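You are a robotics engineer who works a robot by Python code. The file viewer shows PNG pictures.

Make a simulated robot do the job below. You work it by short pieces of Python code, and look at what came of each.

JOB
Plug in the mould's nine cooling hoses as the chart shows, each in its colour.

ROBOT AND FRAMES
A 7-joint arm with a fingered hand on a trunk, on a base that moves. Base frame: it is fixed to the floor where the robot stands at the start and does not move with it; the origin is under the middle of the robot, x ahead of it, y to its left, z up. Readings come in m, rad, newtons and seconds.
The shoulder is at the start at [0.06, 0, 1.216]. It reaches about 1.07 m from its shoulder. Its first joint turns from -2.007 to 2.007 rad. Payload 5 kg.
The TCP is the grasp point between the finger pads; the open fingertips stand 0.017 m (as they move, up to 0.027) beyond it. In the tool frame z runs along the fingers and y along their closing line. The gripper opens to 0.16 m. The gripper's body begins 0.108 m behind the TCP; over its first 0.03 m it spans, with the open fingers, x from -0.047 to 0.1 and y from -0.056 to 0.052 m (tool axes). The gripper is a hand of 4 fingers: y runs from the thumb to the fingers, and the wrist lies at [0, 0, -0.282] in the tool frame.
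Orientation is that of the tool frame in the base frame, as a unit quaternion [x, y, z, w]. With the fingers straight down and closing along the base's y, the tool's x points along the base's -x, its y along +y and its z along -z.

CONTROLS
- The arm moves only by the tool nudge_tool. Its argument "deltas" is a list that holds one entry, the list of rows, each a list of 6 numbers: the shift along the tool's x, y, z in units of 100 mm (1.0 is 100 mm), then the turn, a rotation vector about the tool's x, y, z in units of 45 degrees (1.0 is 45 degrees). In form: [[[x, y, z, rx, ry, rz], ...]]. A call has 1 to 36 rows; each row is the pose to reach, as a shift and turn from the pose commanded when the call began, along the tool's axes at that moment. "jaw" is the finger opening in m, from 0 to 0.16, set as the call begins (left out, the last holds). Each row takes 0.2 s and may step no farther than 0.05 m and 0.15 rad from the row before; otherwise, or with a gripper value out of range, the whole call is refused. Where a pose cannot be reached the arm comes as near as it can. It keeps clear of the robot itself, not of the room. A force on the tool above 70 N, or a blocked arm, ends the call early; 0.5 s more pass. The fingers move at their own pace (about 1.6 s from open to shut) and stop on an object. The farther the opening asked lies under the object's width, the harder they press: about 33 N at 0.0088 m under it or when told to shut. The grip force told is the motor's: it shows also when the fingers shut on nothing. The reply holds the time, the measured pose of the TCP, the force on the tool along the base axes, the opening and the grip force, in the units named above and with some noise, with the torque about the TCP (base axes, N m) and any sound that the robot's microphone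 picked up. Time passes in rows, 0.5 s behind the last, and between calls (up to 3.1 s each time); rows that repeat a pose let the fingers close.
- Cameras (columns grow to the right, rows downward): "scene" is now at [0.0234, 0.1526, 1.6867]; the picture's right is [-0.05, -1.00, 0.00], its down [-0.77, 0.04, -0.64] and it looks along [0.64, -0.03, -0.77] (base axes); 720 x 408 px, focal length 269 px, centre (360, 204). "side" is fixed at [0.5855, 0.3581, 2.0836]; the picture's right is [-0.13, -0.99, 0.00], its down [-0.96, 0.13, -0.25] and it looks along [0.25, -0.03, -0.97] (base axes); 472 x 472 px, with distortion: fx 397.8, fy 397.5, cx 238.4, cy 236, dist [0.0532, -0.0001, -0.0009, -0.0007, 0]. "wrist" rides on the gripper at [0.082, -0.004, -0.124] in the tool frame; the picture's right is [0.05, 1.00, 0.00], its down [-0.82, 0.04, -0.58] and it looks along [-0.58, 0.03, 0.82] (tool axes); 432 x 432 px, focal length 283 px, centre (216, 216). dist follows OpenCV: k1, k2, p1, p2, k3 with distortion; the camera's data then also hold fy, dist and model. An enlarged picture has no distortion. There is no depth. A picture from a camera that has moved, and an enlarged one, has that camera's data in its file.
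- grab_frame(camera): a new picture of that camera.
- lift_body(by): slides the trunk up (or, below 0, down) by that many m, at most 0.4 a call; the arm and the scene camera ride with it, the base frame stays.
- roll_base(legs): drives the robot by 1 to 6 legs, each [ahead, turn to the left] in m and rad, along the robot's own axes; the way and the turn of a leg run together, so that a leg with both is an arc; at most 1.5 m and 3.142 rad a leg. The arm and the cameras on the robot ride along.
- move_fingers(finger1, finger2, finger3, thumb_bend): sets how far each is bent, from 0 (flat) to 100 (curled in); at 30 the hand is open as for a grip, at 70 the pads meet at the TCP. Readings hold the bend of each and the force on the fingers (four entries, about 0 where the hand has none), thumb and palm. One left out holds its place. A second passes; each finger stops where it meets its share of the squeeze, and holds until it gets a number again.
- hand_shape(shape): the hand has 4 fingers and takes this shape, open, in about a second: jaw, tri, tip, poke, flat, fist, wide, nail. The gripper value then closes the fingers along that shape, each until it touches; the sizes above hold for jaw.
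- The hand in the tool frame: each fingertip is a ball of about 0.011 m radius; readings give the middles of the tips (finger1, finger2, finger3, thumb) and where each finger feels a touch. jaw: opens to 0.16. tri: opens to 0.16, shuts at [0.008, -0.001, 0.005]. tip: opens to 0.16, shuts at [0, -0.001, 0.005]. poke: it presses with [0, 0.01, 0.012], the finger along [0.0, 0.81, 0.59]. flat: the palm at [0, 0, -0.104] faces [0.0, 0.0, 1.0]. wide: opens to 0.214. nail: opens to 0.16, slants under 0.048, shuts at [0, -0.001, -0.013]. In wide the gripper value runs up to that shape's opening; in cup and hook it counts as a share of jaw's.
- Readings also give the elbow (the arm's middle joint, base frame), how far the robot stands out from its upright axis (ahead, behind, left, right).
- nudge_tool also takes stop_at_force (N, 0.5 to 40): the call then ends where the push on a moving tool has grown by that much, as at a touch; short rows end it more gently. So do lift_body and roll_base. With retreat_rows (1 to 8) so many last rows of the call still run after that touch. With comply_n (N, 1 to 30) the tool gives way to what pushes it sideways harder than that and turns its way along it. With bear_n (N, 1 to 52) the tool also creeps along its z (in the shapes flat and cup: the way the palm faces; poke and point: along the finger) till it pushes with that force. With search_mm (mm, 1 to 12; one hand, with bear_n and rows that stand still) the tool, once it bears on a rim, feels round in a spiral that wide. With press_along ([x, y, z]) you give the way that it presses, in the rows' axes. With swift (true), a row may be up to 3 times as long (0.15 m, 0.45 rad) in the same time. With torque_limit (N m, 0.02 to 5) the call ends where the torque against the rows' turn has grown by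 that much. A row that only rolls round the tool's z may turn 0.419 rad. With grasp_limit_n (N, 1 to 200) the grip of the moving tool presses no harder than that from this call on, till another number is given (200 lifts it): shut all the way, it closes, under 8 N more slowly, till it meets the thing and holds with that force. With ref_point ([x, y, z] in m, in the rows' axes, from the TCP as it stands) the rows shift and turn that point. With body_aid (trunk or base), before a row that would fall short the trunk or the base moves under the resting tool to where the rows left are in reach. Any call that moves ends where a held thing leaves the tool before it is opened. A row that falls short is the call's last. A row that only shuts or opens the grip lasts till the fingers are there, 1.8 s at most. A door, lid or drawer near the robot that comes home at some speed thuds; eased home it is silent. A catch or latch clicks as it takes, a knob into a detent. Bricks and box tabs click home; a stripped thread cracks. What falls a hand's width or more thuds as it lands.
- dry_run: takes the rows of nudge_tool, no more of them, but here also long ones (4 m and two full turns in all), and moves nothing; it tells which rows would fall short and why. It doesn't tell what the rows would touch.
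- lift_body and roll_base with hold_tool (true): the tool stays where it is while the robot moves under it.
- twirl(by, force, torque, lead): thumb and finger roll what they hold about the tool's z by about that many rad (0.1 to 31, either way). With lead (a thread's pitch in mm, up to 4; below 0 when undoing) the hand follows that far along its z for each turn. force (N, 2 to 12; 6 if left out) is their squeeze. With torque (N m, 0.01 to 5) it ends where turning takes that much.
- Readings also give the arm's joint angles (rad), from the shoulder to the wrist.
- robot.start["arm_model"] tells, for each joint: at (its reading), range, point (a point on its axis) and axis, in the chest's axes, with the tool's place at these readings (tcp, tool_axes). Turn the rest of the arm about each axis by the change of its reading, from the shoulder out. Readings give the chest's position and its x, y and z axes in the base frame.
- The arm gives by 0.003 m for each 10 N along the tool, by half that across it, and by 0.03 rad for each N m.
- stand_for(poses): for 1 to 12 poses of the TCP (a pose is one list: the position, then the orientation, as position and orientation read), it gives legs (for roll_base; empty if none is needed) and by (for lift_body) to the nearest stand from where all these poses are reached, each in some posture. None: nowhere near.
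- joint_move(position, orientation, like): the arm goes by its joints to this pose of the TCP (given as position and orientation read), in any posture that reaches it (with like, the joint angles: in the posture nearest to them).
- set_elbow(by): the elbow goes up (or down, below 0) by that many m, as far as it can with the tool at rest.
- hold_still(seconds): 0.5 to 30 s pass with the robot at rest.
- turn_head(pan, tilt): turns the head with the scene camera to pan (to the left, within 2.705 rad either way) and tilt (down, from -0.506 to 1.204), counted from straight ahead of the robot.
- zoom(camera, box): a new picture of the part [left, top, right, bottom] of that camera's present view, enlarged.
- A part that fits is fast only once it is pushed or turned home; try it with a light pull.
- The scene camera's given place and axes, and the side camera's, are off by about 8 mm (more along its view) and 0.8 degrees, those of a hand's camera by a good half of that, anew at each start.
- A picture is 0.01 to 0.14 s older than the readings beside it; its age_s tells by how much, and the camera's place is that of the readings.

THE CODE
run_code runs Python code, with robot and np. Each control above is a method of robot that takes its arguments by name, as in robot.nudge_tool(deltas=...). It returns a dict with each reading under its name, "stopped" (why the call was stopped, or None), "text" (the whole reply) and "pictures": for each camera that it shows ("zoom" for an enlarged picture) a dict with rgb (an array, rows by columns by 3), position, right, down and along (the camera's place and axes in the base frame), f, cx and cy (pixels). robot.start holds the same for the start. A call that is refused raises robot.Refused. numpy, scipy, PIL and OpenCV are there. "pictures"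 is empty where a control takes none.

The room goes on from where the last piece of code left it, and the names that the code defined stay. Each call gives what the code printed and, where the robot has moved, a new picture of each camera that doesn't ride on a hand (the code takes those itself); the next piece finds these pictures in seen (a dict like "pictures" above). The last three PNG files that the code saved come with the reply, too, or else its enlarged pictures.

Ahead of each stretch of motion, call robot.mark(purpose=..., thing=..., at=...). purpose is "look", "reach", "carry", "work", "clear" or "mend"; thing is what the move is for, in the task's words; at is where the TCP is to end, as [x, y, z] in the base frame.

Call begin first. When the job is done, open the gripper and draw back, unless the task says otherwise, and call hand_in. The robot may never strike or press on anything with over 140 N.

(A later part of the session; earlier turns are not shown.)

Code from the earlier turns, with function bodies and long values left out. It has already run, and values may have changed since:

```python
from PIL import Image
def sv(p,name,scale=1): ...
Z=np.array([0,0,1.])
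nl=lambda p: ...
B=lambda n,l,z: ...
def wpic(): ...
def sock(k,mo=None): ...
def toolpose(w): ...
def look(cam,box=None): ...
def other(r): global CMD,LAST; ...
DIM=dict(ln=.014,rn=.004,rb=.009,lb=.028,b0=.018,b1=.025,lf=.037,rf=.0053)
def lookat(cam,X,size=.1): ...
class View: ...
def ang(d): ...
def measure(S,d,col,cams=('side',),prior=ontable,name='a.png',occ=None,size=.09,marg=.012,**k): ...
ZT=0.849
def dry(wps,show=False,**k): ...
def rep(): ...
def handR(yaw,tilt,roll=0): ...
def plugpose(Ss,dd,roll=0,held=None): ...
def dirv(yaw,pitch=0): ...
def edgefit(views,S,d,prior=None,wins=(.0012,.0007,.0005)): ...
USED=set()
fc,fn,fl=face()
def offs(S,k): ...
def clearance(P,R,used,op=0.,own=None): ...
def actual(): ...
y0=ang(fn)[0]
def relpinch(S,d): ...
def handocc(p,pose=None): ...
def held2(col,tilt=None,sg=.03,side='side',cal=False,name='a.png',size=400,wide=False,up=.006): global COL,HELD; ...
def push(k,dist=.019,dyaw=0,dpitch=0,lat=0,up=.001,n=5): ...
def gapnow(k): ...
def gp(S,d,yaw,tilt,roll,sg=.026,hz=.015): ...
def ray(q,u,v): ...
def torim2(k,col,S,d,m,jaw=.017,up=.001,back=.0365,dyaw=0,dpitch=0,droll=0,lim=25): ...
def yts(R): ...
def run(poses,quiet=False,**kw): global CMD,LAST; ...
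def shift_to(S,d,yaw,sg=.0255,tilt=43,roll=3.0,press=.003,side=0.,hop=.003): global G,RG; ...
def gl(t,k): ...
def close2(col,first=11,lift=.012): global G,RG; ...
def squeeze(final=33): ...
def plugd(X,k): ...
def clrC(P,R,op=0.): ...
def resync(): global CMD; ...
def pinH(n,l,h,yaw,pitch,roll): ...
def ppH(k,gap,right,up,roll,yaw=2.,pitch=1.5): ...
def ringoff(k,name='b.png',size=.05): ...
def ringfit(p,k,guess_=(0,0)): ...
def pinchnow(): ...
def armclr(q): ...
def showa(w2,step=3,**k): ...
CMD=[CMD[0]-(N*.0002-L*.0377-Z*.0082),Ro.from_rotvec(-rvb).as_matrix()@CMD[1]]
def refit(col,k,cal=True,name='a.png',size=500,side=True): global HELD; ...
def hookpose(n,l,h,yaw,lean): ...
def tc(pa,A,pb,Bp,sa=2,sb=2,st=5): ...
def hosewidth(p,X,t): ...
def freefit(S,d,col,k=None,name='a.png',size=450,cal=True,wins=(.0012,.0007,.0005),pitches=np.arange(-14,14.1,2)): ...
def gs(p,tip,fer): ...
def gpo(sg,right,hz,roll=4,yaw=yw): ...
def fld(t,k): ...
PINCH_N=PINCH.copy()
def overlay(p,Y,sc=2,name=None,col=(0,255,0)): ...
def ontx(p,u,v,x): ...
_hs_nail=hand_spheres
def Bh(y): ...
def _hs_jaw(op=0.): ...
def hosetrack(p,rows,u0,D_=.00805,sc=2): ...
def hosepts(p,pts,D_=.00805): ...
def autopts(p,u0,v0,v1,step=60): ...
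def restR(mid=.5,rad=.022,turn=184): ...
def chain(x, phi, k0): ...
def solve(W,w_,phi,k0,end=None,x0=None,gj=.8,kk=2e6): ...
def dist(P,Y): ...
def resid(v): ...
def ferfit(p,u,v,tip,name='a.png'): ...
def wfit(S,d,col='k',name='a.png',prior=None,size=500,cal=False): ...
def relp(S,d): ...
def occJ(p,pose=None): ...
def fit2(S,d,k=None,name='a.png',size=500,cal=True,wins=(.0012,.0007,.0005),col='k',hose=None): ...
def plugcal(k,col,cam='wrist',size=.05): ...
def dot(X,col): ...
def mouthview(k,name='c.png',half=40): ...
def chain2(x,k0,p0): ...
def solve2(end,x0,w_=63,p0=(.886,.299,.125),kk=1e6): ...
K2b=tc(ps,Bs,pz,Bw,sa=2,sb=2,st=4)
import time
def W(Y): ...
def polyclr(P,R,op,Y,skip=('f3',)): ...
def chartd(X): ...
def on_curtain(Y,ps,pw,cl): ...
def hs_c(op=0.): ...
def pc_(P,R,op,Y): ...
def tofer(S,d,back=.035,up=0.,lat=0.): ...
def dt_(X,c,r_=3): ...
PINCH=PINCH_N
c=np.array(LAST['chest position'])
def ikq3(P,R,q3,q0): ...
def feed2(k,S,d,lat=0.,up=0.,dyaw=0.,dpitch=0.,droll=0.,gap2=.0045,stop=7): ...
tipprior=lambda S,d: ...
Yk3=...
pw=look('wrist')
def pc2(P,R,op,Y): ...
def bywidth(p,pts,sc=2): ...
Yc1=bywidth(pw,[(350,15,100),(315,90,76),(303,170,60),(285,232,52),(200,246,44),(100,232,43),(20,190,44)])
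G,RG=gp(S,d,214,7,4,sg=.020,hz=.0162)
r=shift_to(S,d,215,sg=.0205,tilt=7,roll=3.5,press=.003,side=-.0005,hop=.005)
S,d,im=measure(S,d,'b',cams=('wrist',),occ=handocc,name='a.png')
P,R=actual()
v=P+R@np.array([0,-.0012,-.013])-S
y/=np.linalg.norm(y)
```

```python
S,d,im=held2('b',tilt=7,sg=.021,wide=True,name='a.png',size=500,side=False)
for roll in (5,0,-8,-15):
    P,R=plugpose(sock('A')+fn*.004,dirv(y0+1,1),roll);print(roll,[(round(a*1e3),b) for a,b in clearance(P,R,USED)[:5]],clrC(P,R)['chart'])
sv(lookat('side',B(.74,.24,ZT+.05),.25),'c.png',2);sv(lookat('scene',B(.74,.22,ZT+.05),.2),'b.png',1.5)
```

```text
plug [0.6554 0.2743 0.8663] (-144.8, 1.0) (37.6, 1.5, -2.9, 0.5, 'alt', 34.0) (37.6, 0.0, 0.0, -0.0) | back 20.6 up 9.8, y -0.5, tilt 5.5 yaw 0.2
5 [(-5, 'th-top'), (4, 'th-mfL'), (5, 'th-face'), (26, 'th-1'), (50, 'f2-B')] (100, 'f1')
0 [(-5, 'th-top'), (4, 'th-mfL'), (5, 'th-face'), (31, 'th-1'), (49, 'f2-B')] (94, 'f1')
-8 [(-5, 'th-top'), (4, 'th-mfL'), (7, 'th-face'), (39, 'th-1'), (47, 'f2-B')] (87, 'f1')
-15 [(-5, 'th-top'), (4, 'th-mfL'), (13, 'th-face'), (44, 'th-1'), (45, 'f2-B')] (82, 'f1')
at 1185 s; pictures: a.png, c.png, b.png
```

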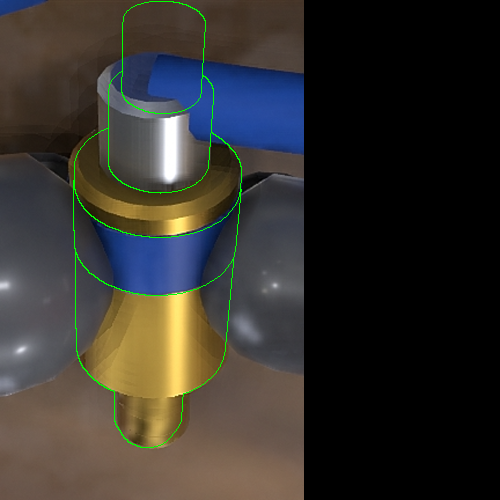

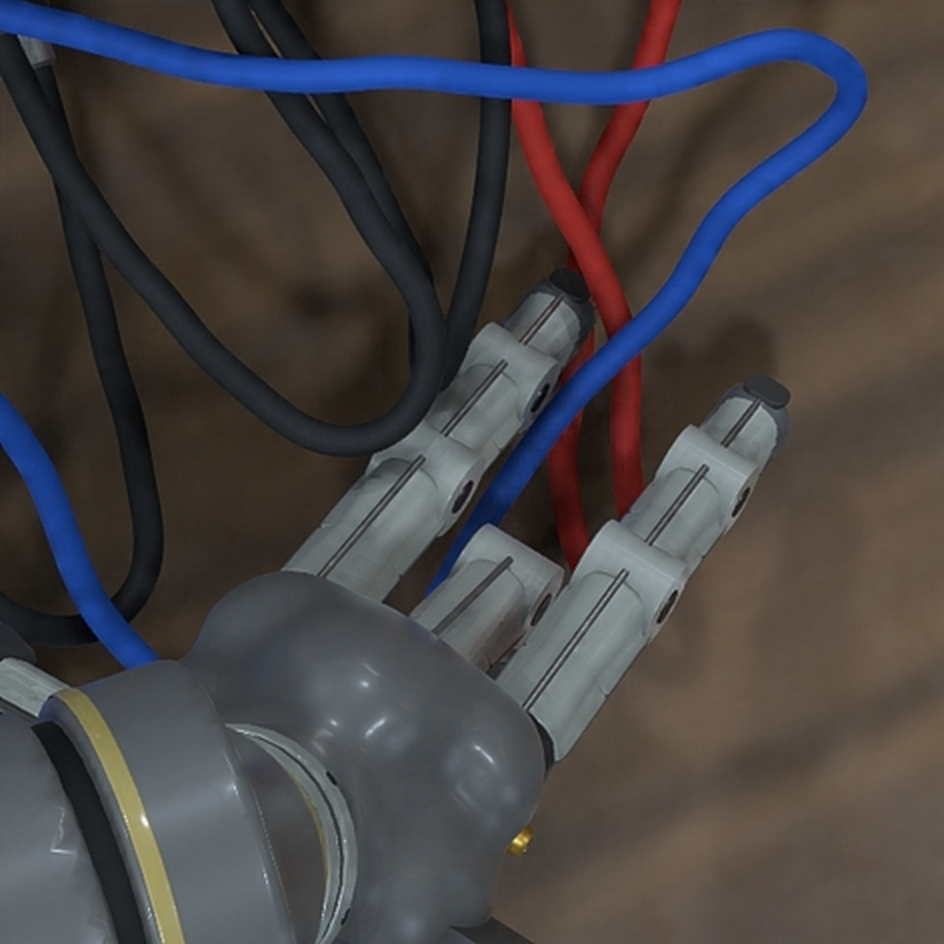

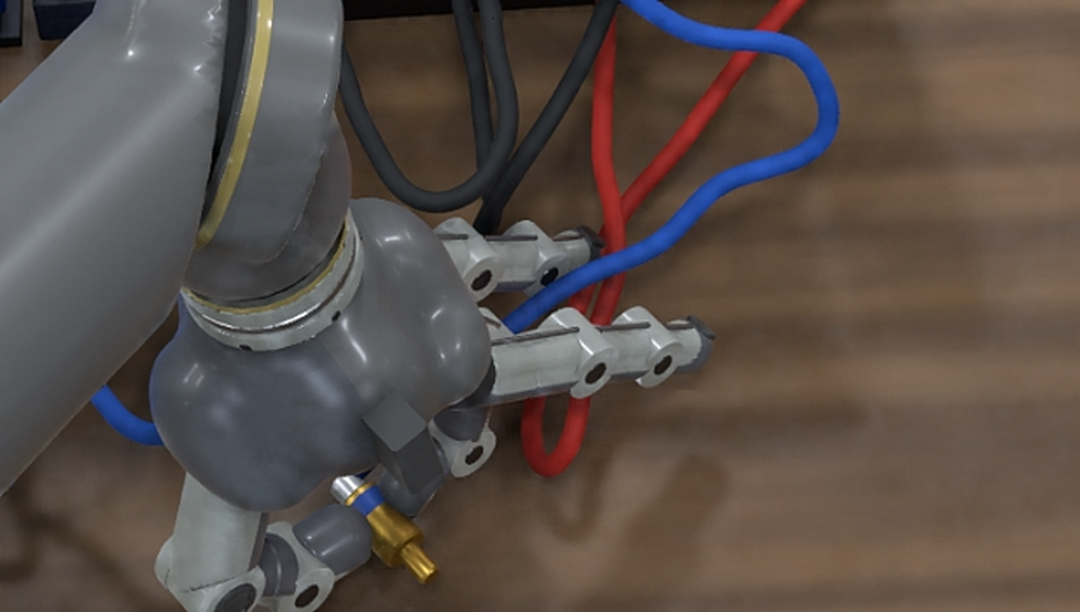

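```python
resync()
w=[pinH(.668,.283,.10,215,0,12),pinH(.645,.30,.20,208,0,18),pinH(.59,.37,.28,170,0,14),pinH(.565,.43,.30,125,0,8)]
showa(w+[pinH(.66,.47,.27,60,0,4),pinH(.78,.46,.22,12,0,2),ppH('A',.03,0,0,0)],step=5,vmax=.03,wmax=.12,rad=.04)
robot.mark(purpose='carry',thing='last blue hose, second plug to port A',at=ppH('A',0,0,0,0)[0].tolist())
r=run(dry(w,vmax=.028,wmax=.12,rad=.04));rep()
sv(look('wrist'),'b.png',1);sv(lookat('side',B(.74,.3,ZT+.1),.45),'c.png',2);sv(lookat('scene',B(.74,.3,ZT+.1),.35),'a.png',1.5)
```

```text
resync [-2.7  0.9  1.1] [ 0.03 -0.63 -0.18]
[0.671 0.287 0.039] [-1.37  1.75 -1.19  1.84 -1.05 -1.4  -2.29  0.  ] (0.125, array([0.34, 0.5 , 1.28])) (162, 'th')
[0.65  0.297 0.177] [-1.56  1.61 -1.39  2.02 -1.28 -1.48 -2.07  0.  ] (0.17, array([0.27, 0.52, 1.34])) (207, 'th')
[0.604 0.352 0.26 ] [-1.62  1.39 -1.46  1.99 -1.47 -1.68 -1.35  0.  ] (0.251, array([0.25, 0.52, 1.43])) (195, 'th')
[0.577 0.402 0.291] [-1.64  1.23 -1.43  1.98 -1.46 -1.75 -0.7   0.  ] (0.257, array([0.25, 0.51, 1.49])) (187, 'th')
[0.583 0.437 0.294] [-1.63  1.15 -1.4   1.98 -1.39 -1.7  -0.15  0.  ] (0.256, array([0.25, 0.5 , 1.52])) (182, 'th')
[0.632 0.458 0.279] [-1.55  1.16 -1.34  1.91 -1.34 -1.59  0.38  0.  ] (0.246, array([0.28, 0.49, 1.51])) (111, 'f3')
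[0.696 0.467 0.255] [-1.44  1.22 -1.29  1.78 -1.33 -1.47  0.92  0.  ] (0.232, array([0.32, 0.5 , 1.49])) (66, 'f3')
[0.784 0.46  0.22 ] [-1.26  1.33 -1.24  1.53 -1.37 -1.4   1.52  0.  ] (0.223, array([0.38, 0.48, 1.45])) (65, 'f1')
[0.873 0.452 0.194] [-1.04  1.44 -1.22  1.17 -1.42 -1.4   1.85  0.  ] (0.225, array([0.46, 0.45, 1.4 ])) (75, 'f1')
40 would fall short: row 30, 31, 32, 33, 34, 35, 36 (row 30: joint 5, 7 at its end (1 is at the shoulder); short by 0.005 m and 1.484 rad; another posture of the arm reaches the last pose; with body_aid the robot looks for a place from which the rows are in reach)
t 1189.2 nl [0.5656 0.4254 1.1374] err [ 4.2192 -3.6043  0.9779] F [0.3 0.  0.1] T [ 0.02  0.04 -0.01] gap 0.1296 grip 28.5 q [-1.65  1.15 -1.41  2.   -1.42 -1.74 -0.34]  
 pinch z 1.1493 ff [0.1, 27.6, 0.1, 0.0, 29.6, 0.0] touch [None, [-0.0009, 0.0068, -0.0081], None, [0.0011, -0.009, -0.0102]] tips [[29.9, 123.1, -14.0], [-0.3, 13.6, -12.5], [-30.0, 126.0, -15.9], [-0.2, -18.2, -13.9]]
at 1189 s; pictures: scene, side, b.png, c.png, a.png
```

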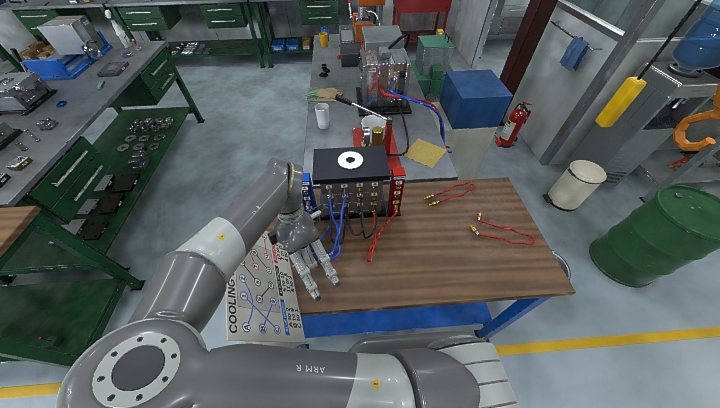

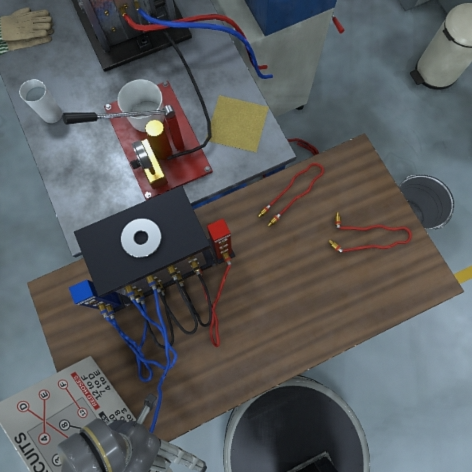

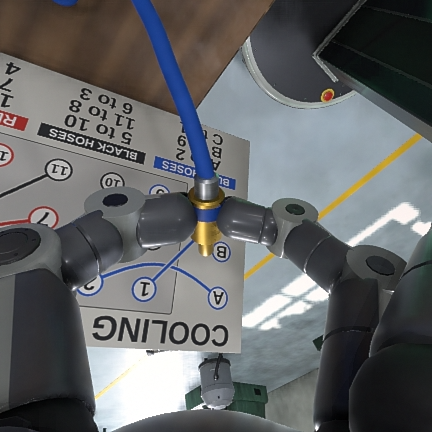

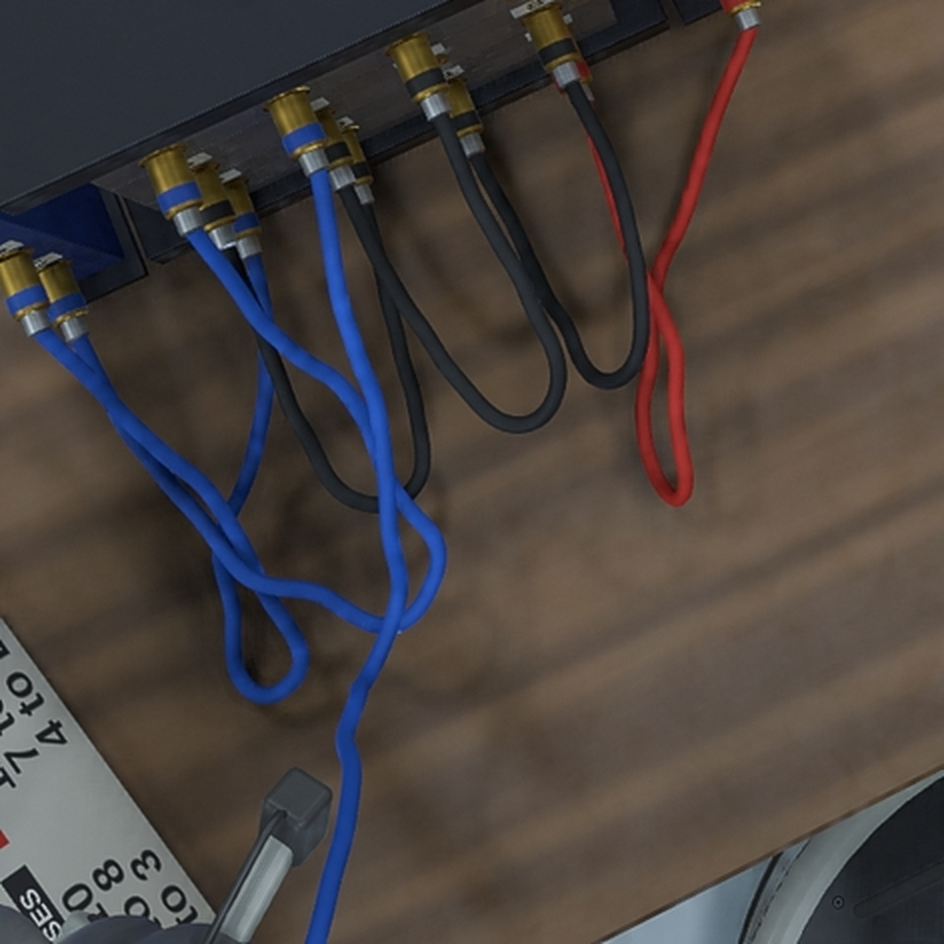

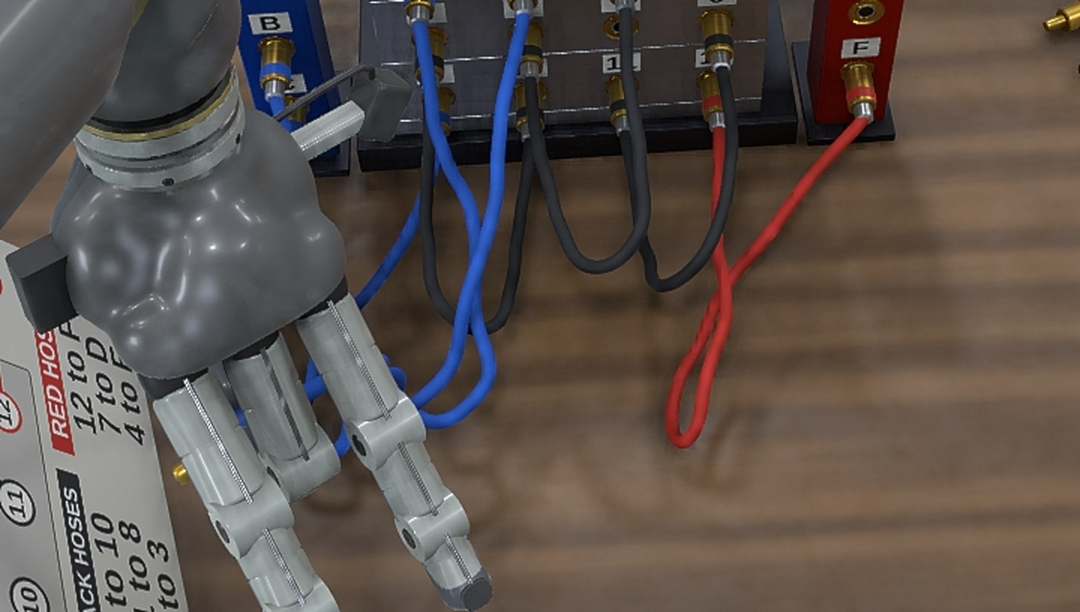

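```python
Pp=ppH('A',.032,0,0,0,yaw=0,pitch=1)
w=[pinH(.655,.48,.28,65,0,5),pinH(.78,.475,.225,15,0,2),Pp]
r=run(dry(w,vmax=.028,wmax=.12,rad=.04)+[Pp]);rep()
pz=lookat('wrist',sock('A'),.05);print(ringfit(pz,'A'))
S,d,im=held2('b',cal=False,wide=False,name='a.png',size=500);print(offs(S+d*.014,'A'))
sv(look('wrist'),'b.png',2);sv(lookat('side',B(.78,.38,ZT+.1),.4),'c.png',2)
```

```text
t 1193.9 nl [0.8771 0.4556 1.0282] err [ 4.2697  0.6328 -2.1123] F [ 1.  -0.7 -0.3] T [ 0.01 -0.04  0.04] gap 0.1297 grip 28.9 q [-1.02  1.44 -1.21  1.14 -1.44 -1.42  1.91]  
 pinch z 1.0421 ff [0.0, 27.7, 0.0, 0.0, 30.3, 0.0] touch [None, [-0.0009, 0.0068, -0.008], None, [0.0011, -0.009, -0.0098]] tips [[29.9, 124.1, -14.3], [-0.3, 13.6, -12.5], [-30.0, 126.0, -15.9], [-0.2, -18.2, -13.9]]
(array([0.0003, 0.0009]), np.int64(112), np.float64(0.8482142857142857))
plug [0.8949 0.4538 1.0328] (-0.2, 1.4) (35.0, 1.0, -0.2, -0.5, 'alt', 32.1) (35.1, 0.0, 0.0, -0.0) | back 20.4 up 9.9, y -1.0, tilt 4.5 yaw 0.2
[-15.4  -0.6  -0.8]
at 1194 s; pictures: scene, side, a.png, b.png, c.png
```

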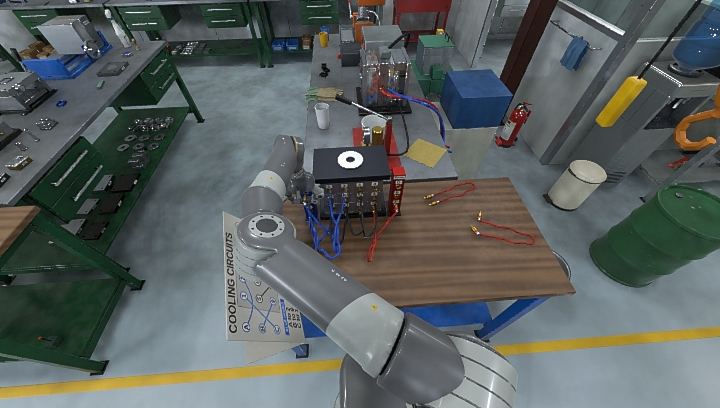

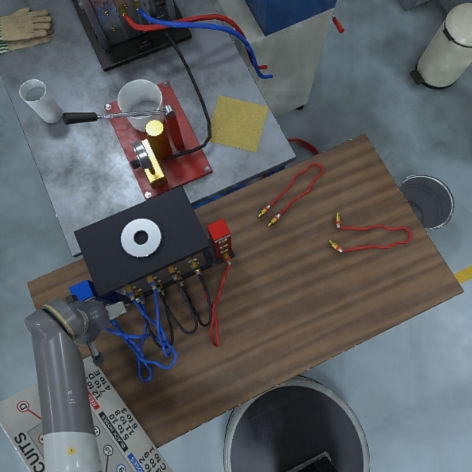

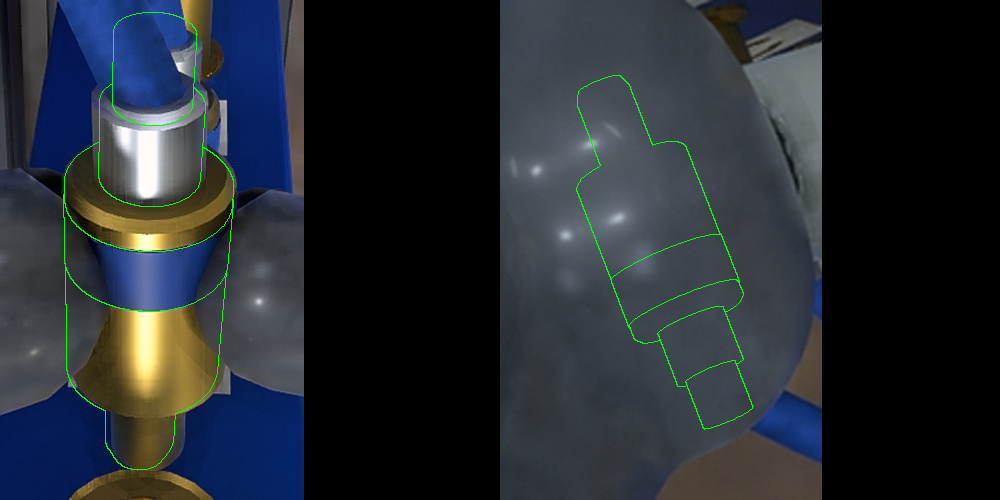

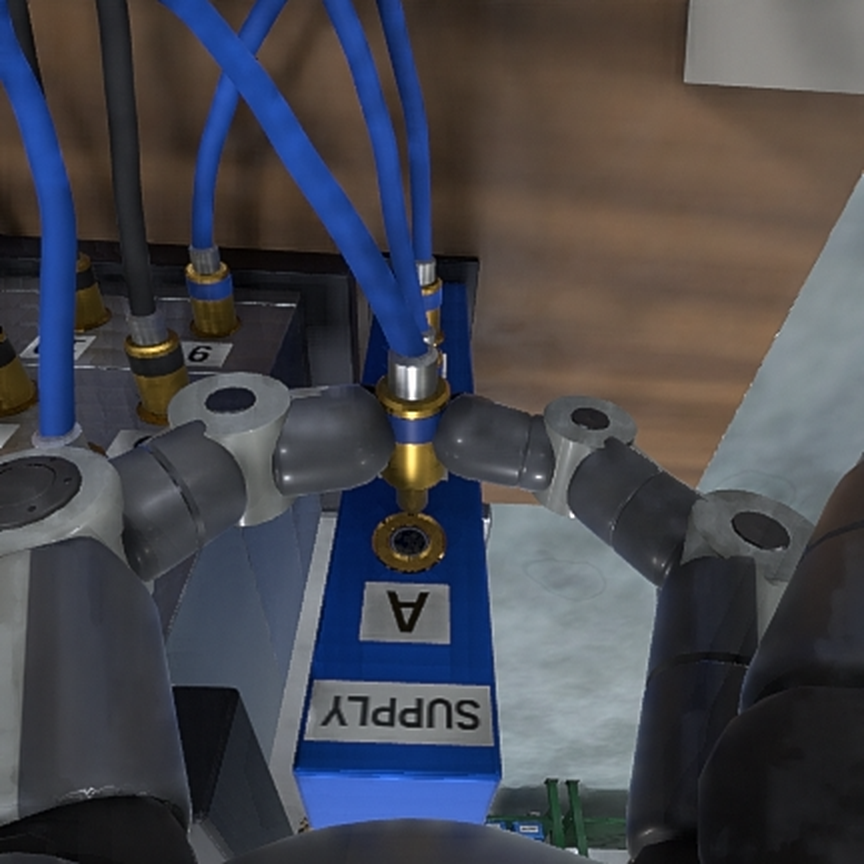

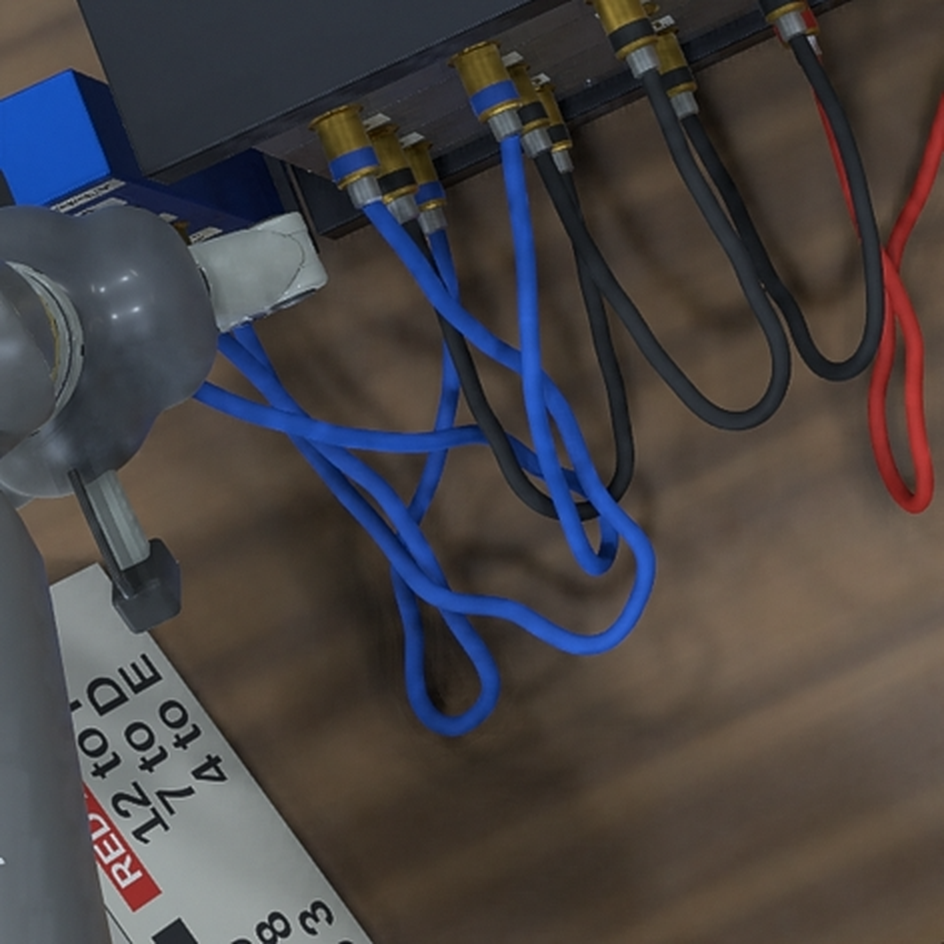

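```python
P,R=toolpose(wpic());pz=lookat('wrist',S-d*.012,.06);pc=lookat('scene',S-d*.012,.07)
v=View(pz,'b',S,d,occ=handocc(pz,(P,R)),marg=.008);vd=(S-d*.015-pz['position']);vd/=np.linalg.norm(vd);ims=[]
for dd in (0,-.002,-.004,-.006):
    S0=S+vd*dd
    S1,d1=edgefit([v],S0,d,prior=lambda S_,d_:np.r_[(S_-S0)@vd/.0001,(d_-d)/.03],wins=(.001,.0006));print(dd,offs(S1+d1*.014,'A'),ang(d1),round(v.cost(S1,d1,DIM,.8),1));relp(S1,d1);ims.append(v.show(S1,d1,size=600))
Image.fromarray(np.hstack(ims)).save('a.png');sv(pc,'b.png',2)
```

```text
0 [-15.4   0.2  -0.6] (0.4, 1.9) 649.0
back 19.8 lat 0.4 up 9.6 | t 4.0 yaw 0.7
-0.002 [-16.8   0.2   0.5] (0.4, 1.1) 648.8
back 18.5 lat 0.4 up 8.0 | t 4.8 yaw 0.8
-0.004 [-18.3   0.2   1.6] (0.4, 0.3) 649.5
back 17.2 lat 0.4 up 6.4 | t 5.6 yaw 0.7
-0.006 [-16.7   0.2   0.5] (0.3, 1.2) 650.2
back 18.7 lat 0.3 up 8.2 | t 4.7 yaw 0.7
at 1194 s; pictures: b.png
```

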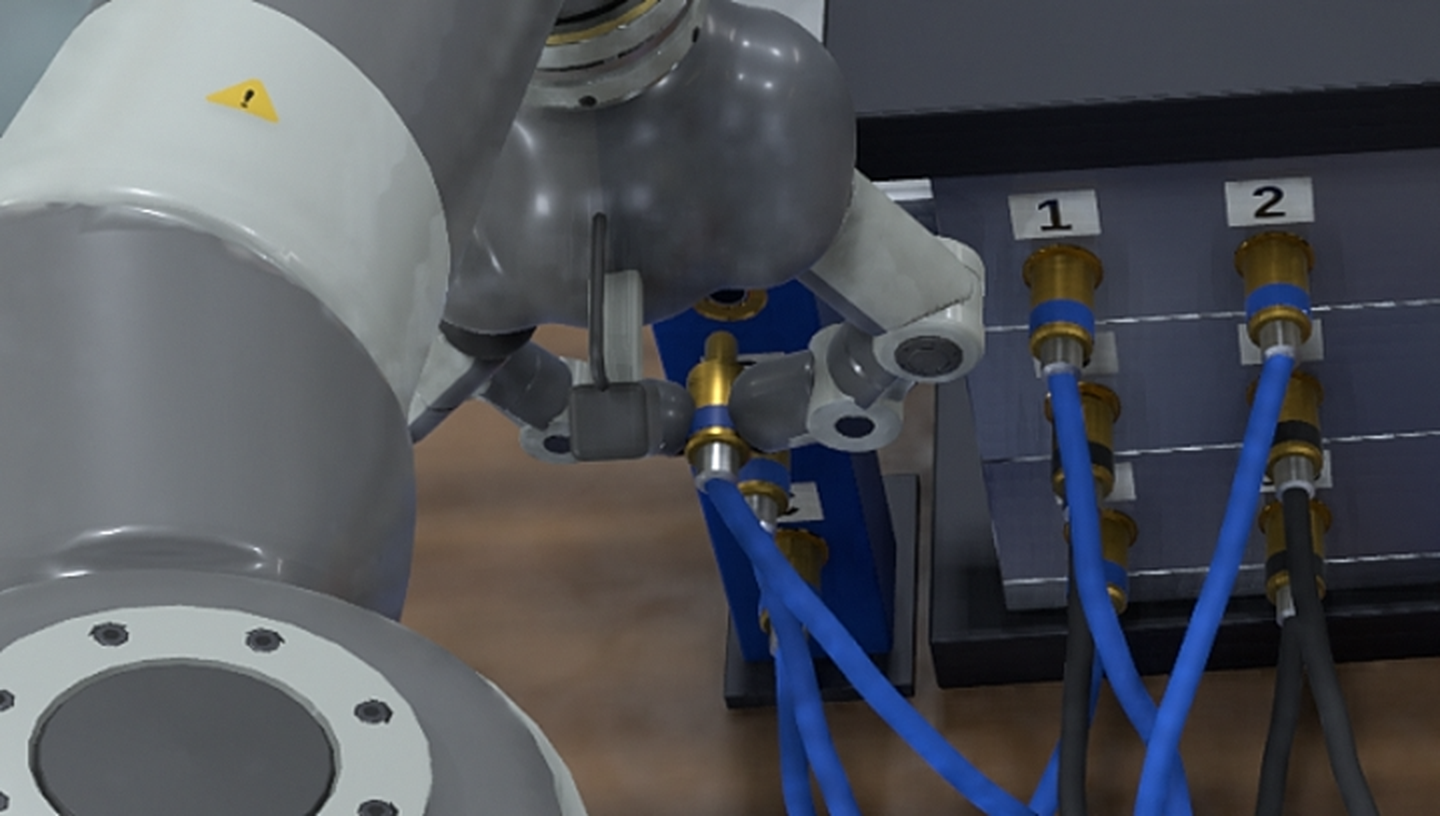

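```python
S0=S+vd*-.0014
S,d=edgefit([v],S0,d,prior=lambda S_,d_:np.r_[(S_-S0)@vd/.0001,(d_-d)/.03],wins=(.001,.0006));print(offs(S+d*.014,'A'),ang(d))
HELD=(R.T@(S-P),R.T@d)
robot.mark(purpose='work',thing='blue hose plug into port A',at=(CMD[0]+fn*.03).tolist())
g0=(sock('A')-S)@fn-gapnow('A')
r=feed2('A',S,d,lat=.0003,up=.0008,dyaw=-.7,dpitch=-.7,gap2=.004,stop=6);rep()
print('gap',(gapnow('A')+g0)*1e3,[(round(a*1e3,1),b) for a,b in clearance(*actual(),USED)[:3]],nl(np.array(r['force'])))
sv(lookat('wrist',sock('A')-fn*.02,.07),'b.png',1.5);sv(lookat('scene',sock('A')-fn*.02,.07),'c.png',1.5)
```

```text
[-16.4   0.2   0.2] (0.3, 1.3)
t 1196.3 nl [0.9014 0.454  1.0293] err [0. 0. 0.] F [ 2.3 -0.1 -0.5] T [0.   0.   0.03] gap 0.13 grip 28.9 q [-0.94  1.46 -1.19  1.   -1.46 -1.45  1.99] STOP stopped in row 8: the force on the tool changed by as much as was asked; the commanded pose now lies on the row's line, as far along as the tool got 
  >> ["stopped in row 8: the force on the tool changed by as much as was asked; the commanded pose now lies on the row's line, as far along as the tool got"]
 pinch z 1.0416 ff [0.0, 27.9, 0.1, 0.0, 30.4, 0.0] touch [None, [-0.0014, 0.0066, -0.0083], None, [0.0016, -0.01, -0.0095]] tips [[29.9, 124.1, -14.3], [-0.3, 13.6, -12.5], [-30.0, 126.0, -15.9], [-0.2, -18.2, -13.9]]
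gap 5.513473769164093 [(np.float64(3.7), 'th-top'), (np.float64(12.6), 'th-mfL'), (np.float64(13.6), 'th-face')] [ 2.2777 -0.1092 -0.5   ]
at 1196 s; pictures: scene, side, b.png, c.png
```

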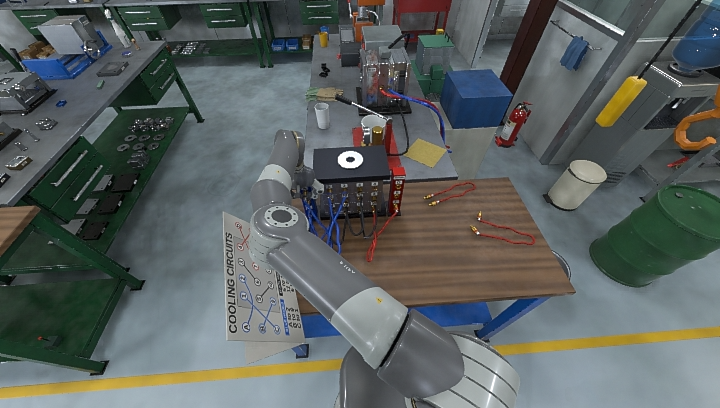

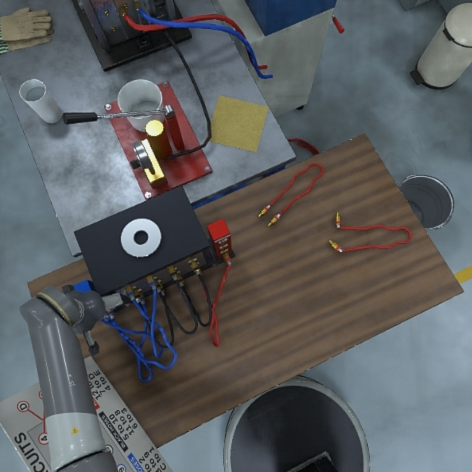

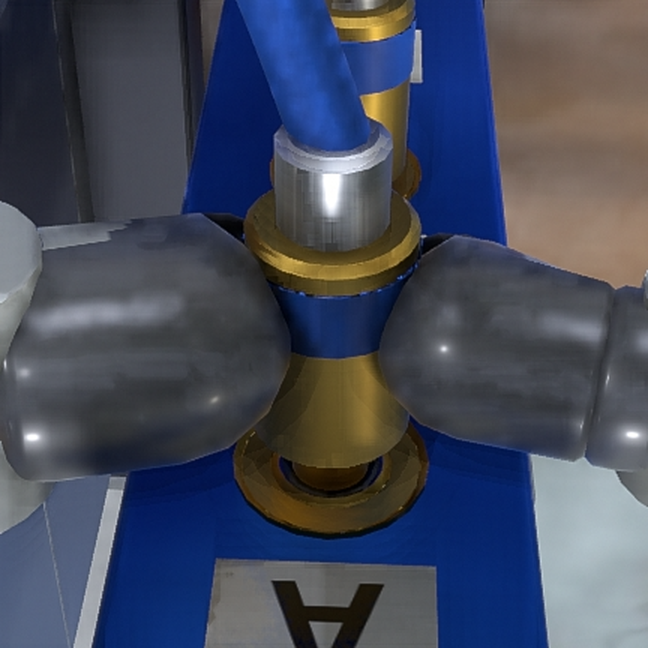

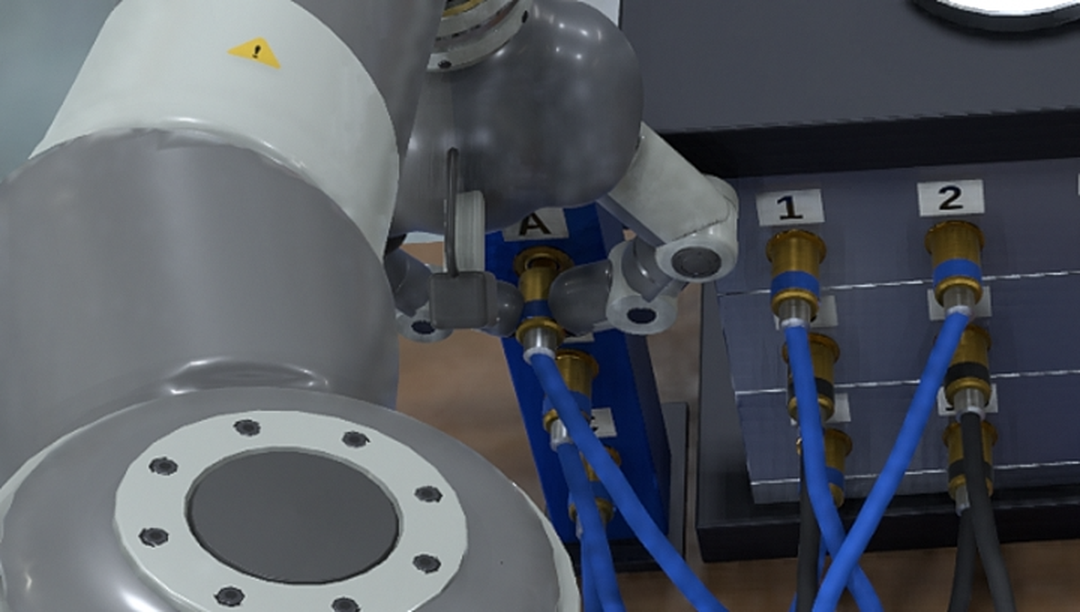

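```python
m,Pa,Ra=pinchnow()
S0=sock('A')-fn*.0057
P1,R1=torim2('A','b',S0,fn,m,jaw=.017,up=0.0008,back=.037,dpitch=14)
print(yts(actual()[1]),[(round(a*1e3,1),b) for a,b in clearance(CMD[0]+fn*.012,CMD[1],USED)[:3]])
p=lookat('wrist',sock('A')-fn*.03,.08); sv(p,'c.png',1.5)
m,Pa,Ra=pinchnow(); print(offs(m,'A'))
```

```text
t 1197.7 nl [0.8847 0.4549 1.0198] err [-1.144   0.1159 -2.5298] F [-0.1  0.4  0. ] T [0.01 0.02 0.02] gap 0.0171 grip 0.0 q [-1.18  1.47 -1.26  1.37 -1.36 -1.12  1.69]  
 pinch z 1.0332 ff [0.0, 0.1, 0.0, 0.1, 0.0, 0.0] touch None tips [[30.1, 123.3, -13.7], [0.0, 19.0, -10.5], [-30.1, 124.5, -15.2], [0.2, -21.8, -14.4]]
(np.float64(-1.8), np.float64(19.2), np.float64(-2.7)) [(np.float64(19.0), 'th-mfL'), (np.float64(21.3), 'th-top'), (np.float64(26.7), 'th-face')]
[-43.8   1.7  -1.9]
at 1198 s; pictures: scene, side, c.png
```

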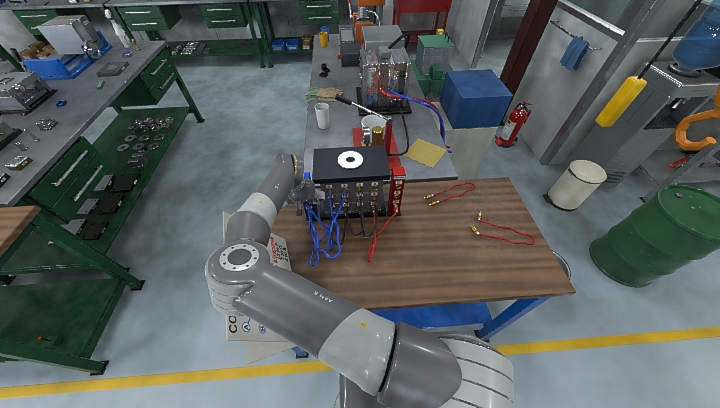

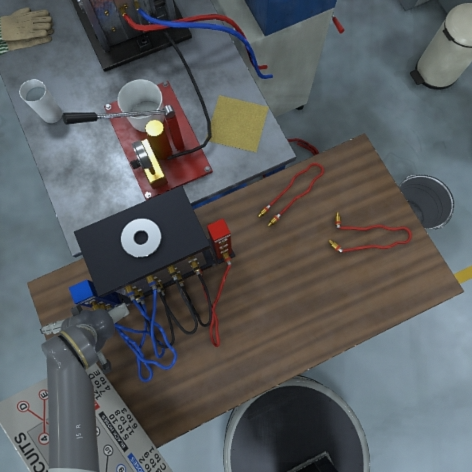

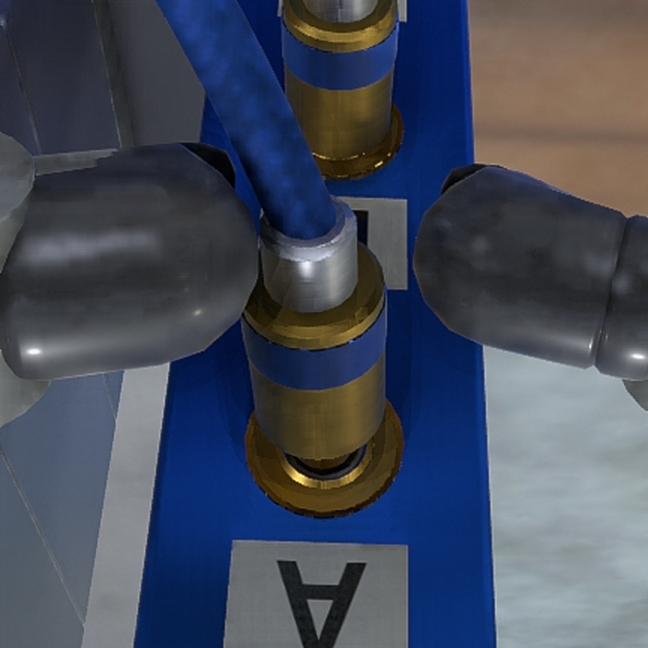

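```python
P,R=toolpose(wpic());pz=lookat('wrist',sock('A')-fn*.025,.06);rf=ringfit(pz,'A')[0];print(rf);c_=sock('A')+fl*rf[0]+Z*rf[1]
d0=dirv(y0+2,5);S0=c_-d0*.006
v=View(pz,'b',S0,d0,occ=handocc(pz,(P,R)),marg=.008)
best=min((v.cost(c_-dirv(y0+a,b)*g,dirv(y0+a,b),dict(DIM,ln=.002),.8),a,b,g) for a in (0,2,4) for b in (-3,0,3,6,9) for g in (.004,.0055,.007,.0085));print(best)
d0=dirv(y0+best[1],best[2]);S0=c_-d0*best[3]
S,d=edgefit([v],S0,d0,prior=lambda S,d:np.cross(c_+fn*.002-S,d)/.0002,wins=(.001,.0006));print(offs(S,'A'),ang(d),offs(S-d*.035,'A'));relp(S,d)
Image.fromarray(v.show(S,d,size=600)).save('a.png')
```

```text
[0.0005 0.0012]
(np.float64(888.0446288374485), 4, 6, 0.0085)
[-8.8 -0.1  0.4] (3.6, 6.3) [-43.5  -2.5  -3.5]
back 34.9 lat 4.2 up 1.6 | t 12.8 yaw 4.4
at 1198 s; pictures: a.png
```

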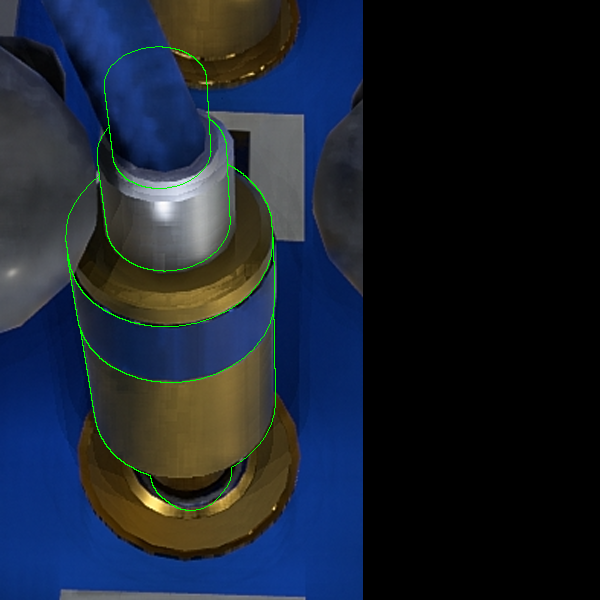

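```python
Pn=CMD[0]-fl*.0033-Z*.0008-fn*.001
r=run([(Pn,CMD[1])]*3,jaw=.002,grasp_limit_n=25); rep()
r=other(robot.move_fingers(finger1=0,finger3=0)); rep()
if r['finger forces'][1]>8:
    r=push('A',dist=.0225,lat=.002,up=.003)
p=lookat('wrist',sock('A')-fn*.03,.08); sv(p,'c.png',1.5)
m,Pa,Ra=pinchnow(); print(offs(m,'A'))
```

```text
t 1198.8 nl [0.8825 0.4518 1.0198] err [-2.2867  0.3271 -1.7298] F [ 0.4 -0.2 -0.5] T [ 0.02 -0.02 -0.02] gap 0.0066 grip 24.8 q [-1.18  1.47 -1.26  1.38 -1.36 -1.12  1.68]  
 pinch z 1.0321 ff [0.0, 14.5, 0.0, 0.0, 14.7, 0.0] touch [None, [-0.0002, 0.004, -0.011], None, [0.0004, -0.008, -0.0125]] tips [[29.8, 118.1, -7.7], [0.4, 9.6, -12.6], [-30.2, 118.6, -9.8], [-0.8, -18.3, -14.7]]
 pinch z 1.0324 ff [0.1, 16.2, 0.0, 0.0, 16.8, 0.0] touch [None, [0.0004, 0.0032, -0.01], None, [-0.0009, -0.0078, -0.0117]] tips [[30.0, 123.5, -14.6], [0.3, 9.7, -11.9], [-30.2, 126.5, -16.3], [0.6, -17.2, -14.3]]
t 1201.1 nl [0.8922 0.456  1.0213] err [-15.1196   2.6518  -3.2298] F [-34.   -2.    0.3] T [-0.05 -0.11 -0.09] gap 0.1318 grip 37.3 q [-1.15  1.48 -1.26  1.31 -1.39 -1.14  1.74]  {'heard': 'snap'}
  ff [0.0, 48.4, 0.0, 0.0, 26.5, 0.1] f3 gap -2.8 heard snap
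[-37.8   0.3   1.2]
at 1201 s; pictures: scene, side, c.png
```

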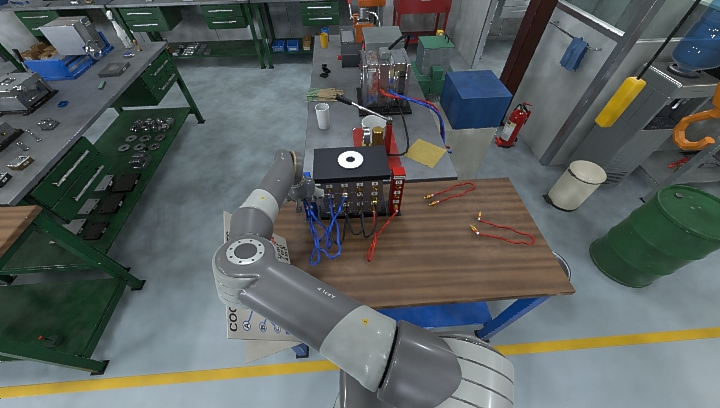

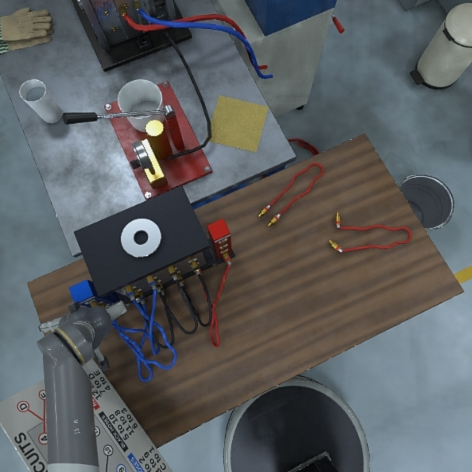

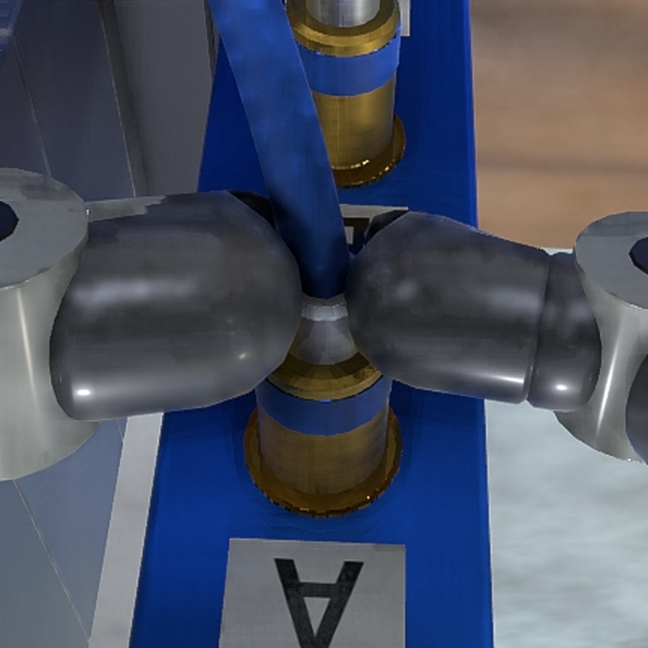

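```python
print(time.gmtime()[3:5]);USED.add('A')
def heldt(t,back=.025,up=.006):
    dt=np.array([-np.cos(np.radians(t)),0,np.sin(np.radians(t))]);u=np.array([-np.sin(np.radians(t)),0,-np.cos(np.radians(t))]);return PINCH_N+dt*back-u*up,dt
hand_spheres=_hs_nail
for k,used in (('7',USED),('7',USED|{'4','E','D'}),('4',USED),('4',USED|{'E','7','D'}),('E',USED|{'4','7','D'}),('D',USED|{'4','7'})):
    print('port',k,sorted(used-USED))
    for t in (35,42,50):
        o=[]
        for roll in (-8,-3,2,8):
            best=max(((c:=clearance(*plugpose(sock(k)+fn*.002,dirv(y0+yaw,1),roll,held=heldt(t)),used)[0])[0],c[1],yaw) for yaw in (0,3));o.append('%3d %-7s y%d'%(best[0]*1e3,best[1],best[2]))
        print('  t',t,' | '.join(o))
ps=lookat('side',B(.88,-.25,ZT),.5);sv(ps,'a.png',2)
```

```text
(13, 10)
port 7 []
  t 35  -8 f3-5    y3 |  -4 f3-face y3 |  -4 f3-face y3 |  -6 f3-1    y3
  t 42  -6 f3-5    y3 |  -2 f3-2    y3 |  -2 f3-2    y3 |  -8 f3-1    y3
  t 50  -4 f3-5    y3 |   0 f2-6    y3 |  -2 th-8    y3 |  -9 f3-1    y3
port 7 ['4', 'D', 'E']
  t 35  -8 f3-5    y3 |  -6 th-4    y3 |  -4 th-4    y3 |  -6 f3-1    y3
  t 42  -6 f3-5    y3 |  -2 f3-2    y3 |  -2 f3-2    y3 |  -8 f3-1    y3
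  t 50  -4 f3-5    y3 |   0 f2-6    y3 |  -2 th-8    y3 |  -9 f3-1    y3
port 4 []
  t 35  -8 f3-2    y3 |  -4 f3-face y3 |  -4 f3-face y3 |  -8 f3-top  y3
  t 42  -6 f3-2    y3 |  -1 f3-face y3 |  -1 f3-face y3 |  -7 f3-top  y3
  t 50  -4 f3-2    y3 |   0 f2-3    y3 |   0 f1-2    y3 |  -7 f3-top  y3
port 4 ['7', 'D', 'E']
  t 35  -8 f3-2    y3 |  -4 f3-face y3 |  -4 f3-face y3 |  -8 f3-top  y3
  t 42  -6 f3-2    y3 |  -1 f3-face y3 |  -1 f3-face y3 |  -7 f3-top  y3
  t 50  -4 f3-2    y3 |   0 f2-3    y3 |   0 f1-2    y3 |  -7 f3-top  y3
port E ['4', '7', 'D']
  t 35  -7 f3-4    y3 | -11 f3-4    y3 | -12 f3-4    y3 | -11 f3-4    y3
  t 42  -5 f3-4    y3 |  -8 f3-4    y3 | -11 f3-4    y3 | -11 f3-4    y3
  t 50  -1 f3-4    y3 |  -6 f3-4    y3 | -10 f3-4    y3 | -11 f3-4    y3
port D ['4', '7']
  t 35  -4 f3-face y3 |  -4 f3-face y3 |  -4 f3-face y3 |  -8 f3-top  y3
  t 42  -1 f3-face y3 |  -1 f3-face y3 |  -1 f3-face y3 |  -7 f3-top  y3
  t 50   1 f3-face y3 |   1 f3-face y3 |   1 f3-face y3 |  -7 f3-top  y3
at 1201 s; pictures: a.png
```

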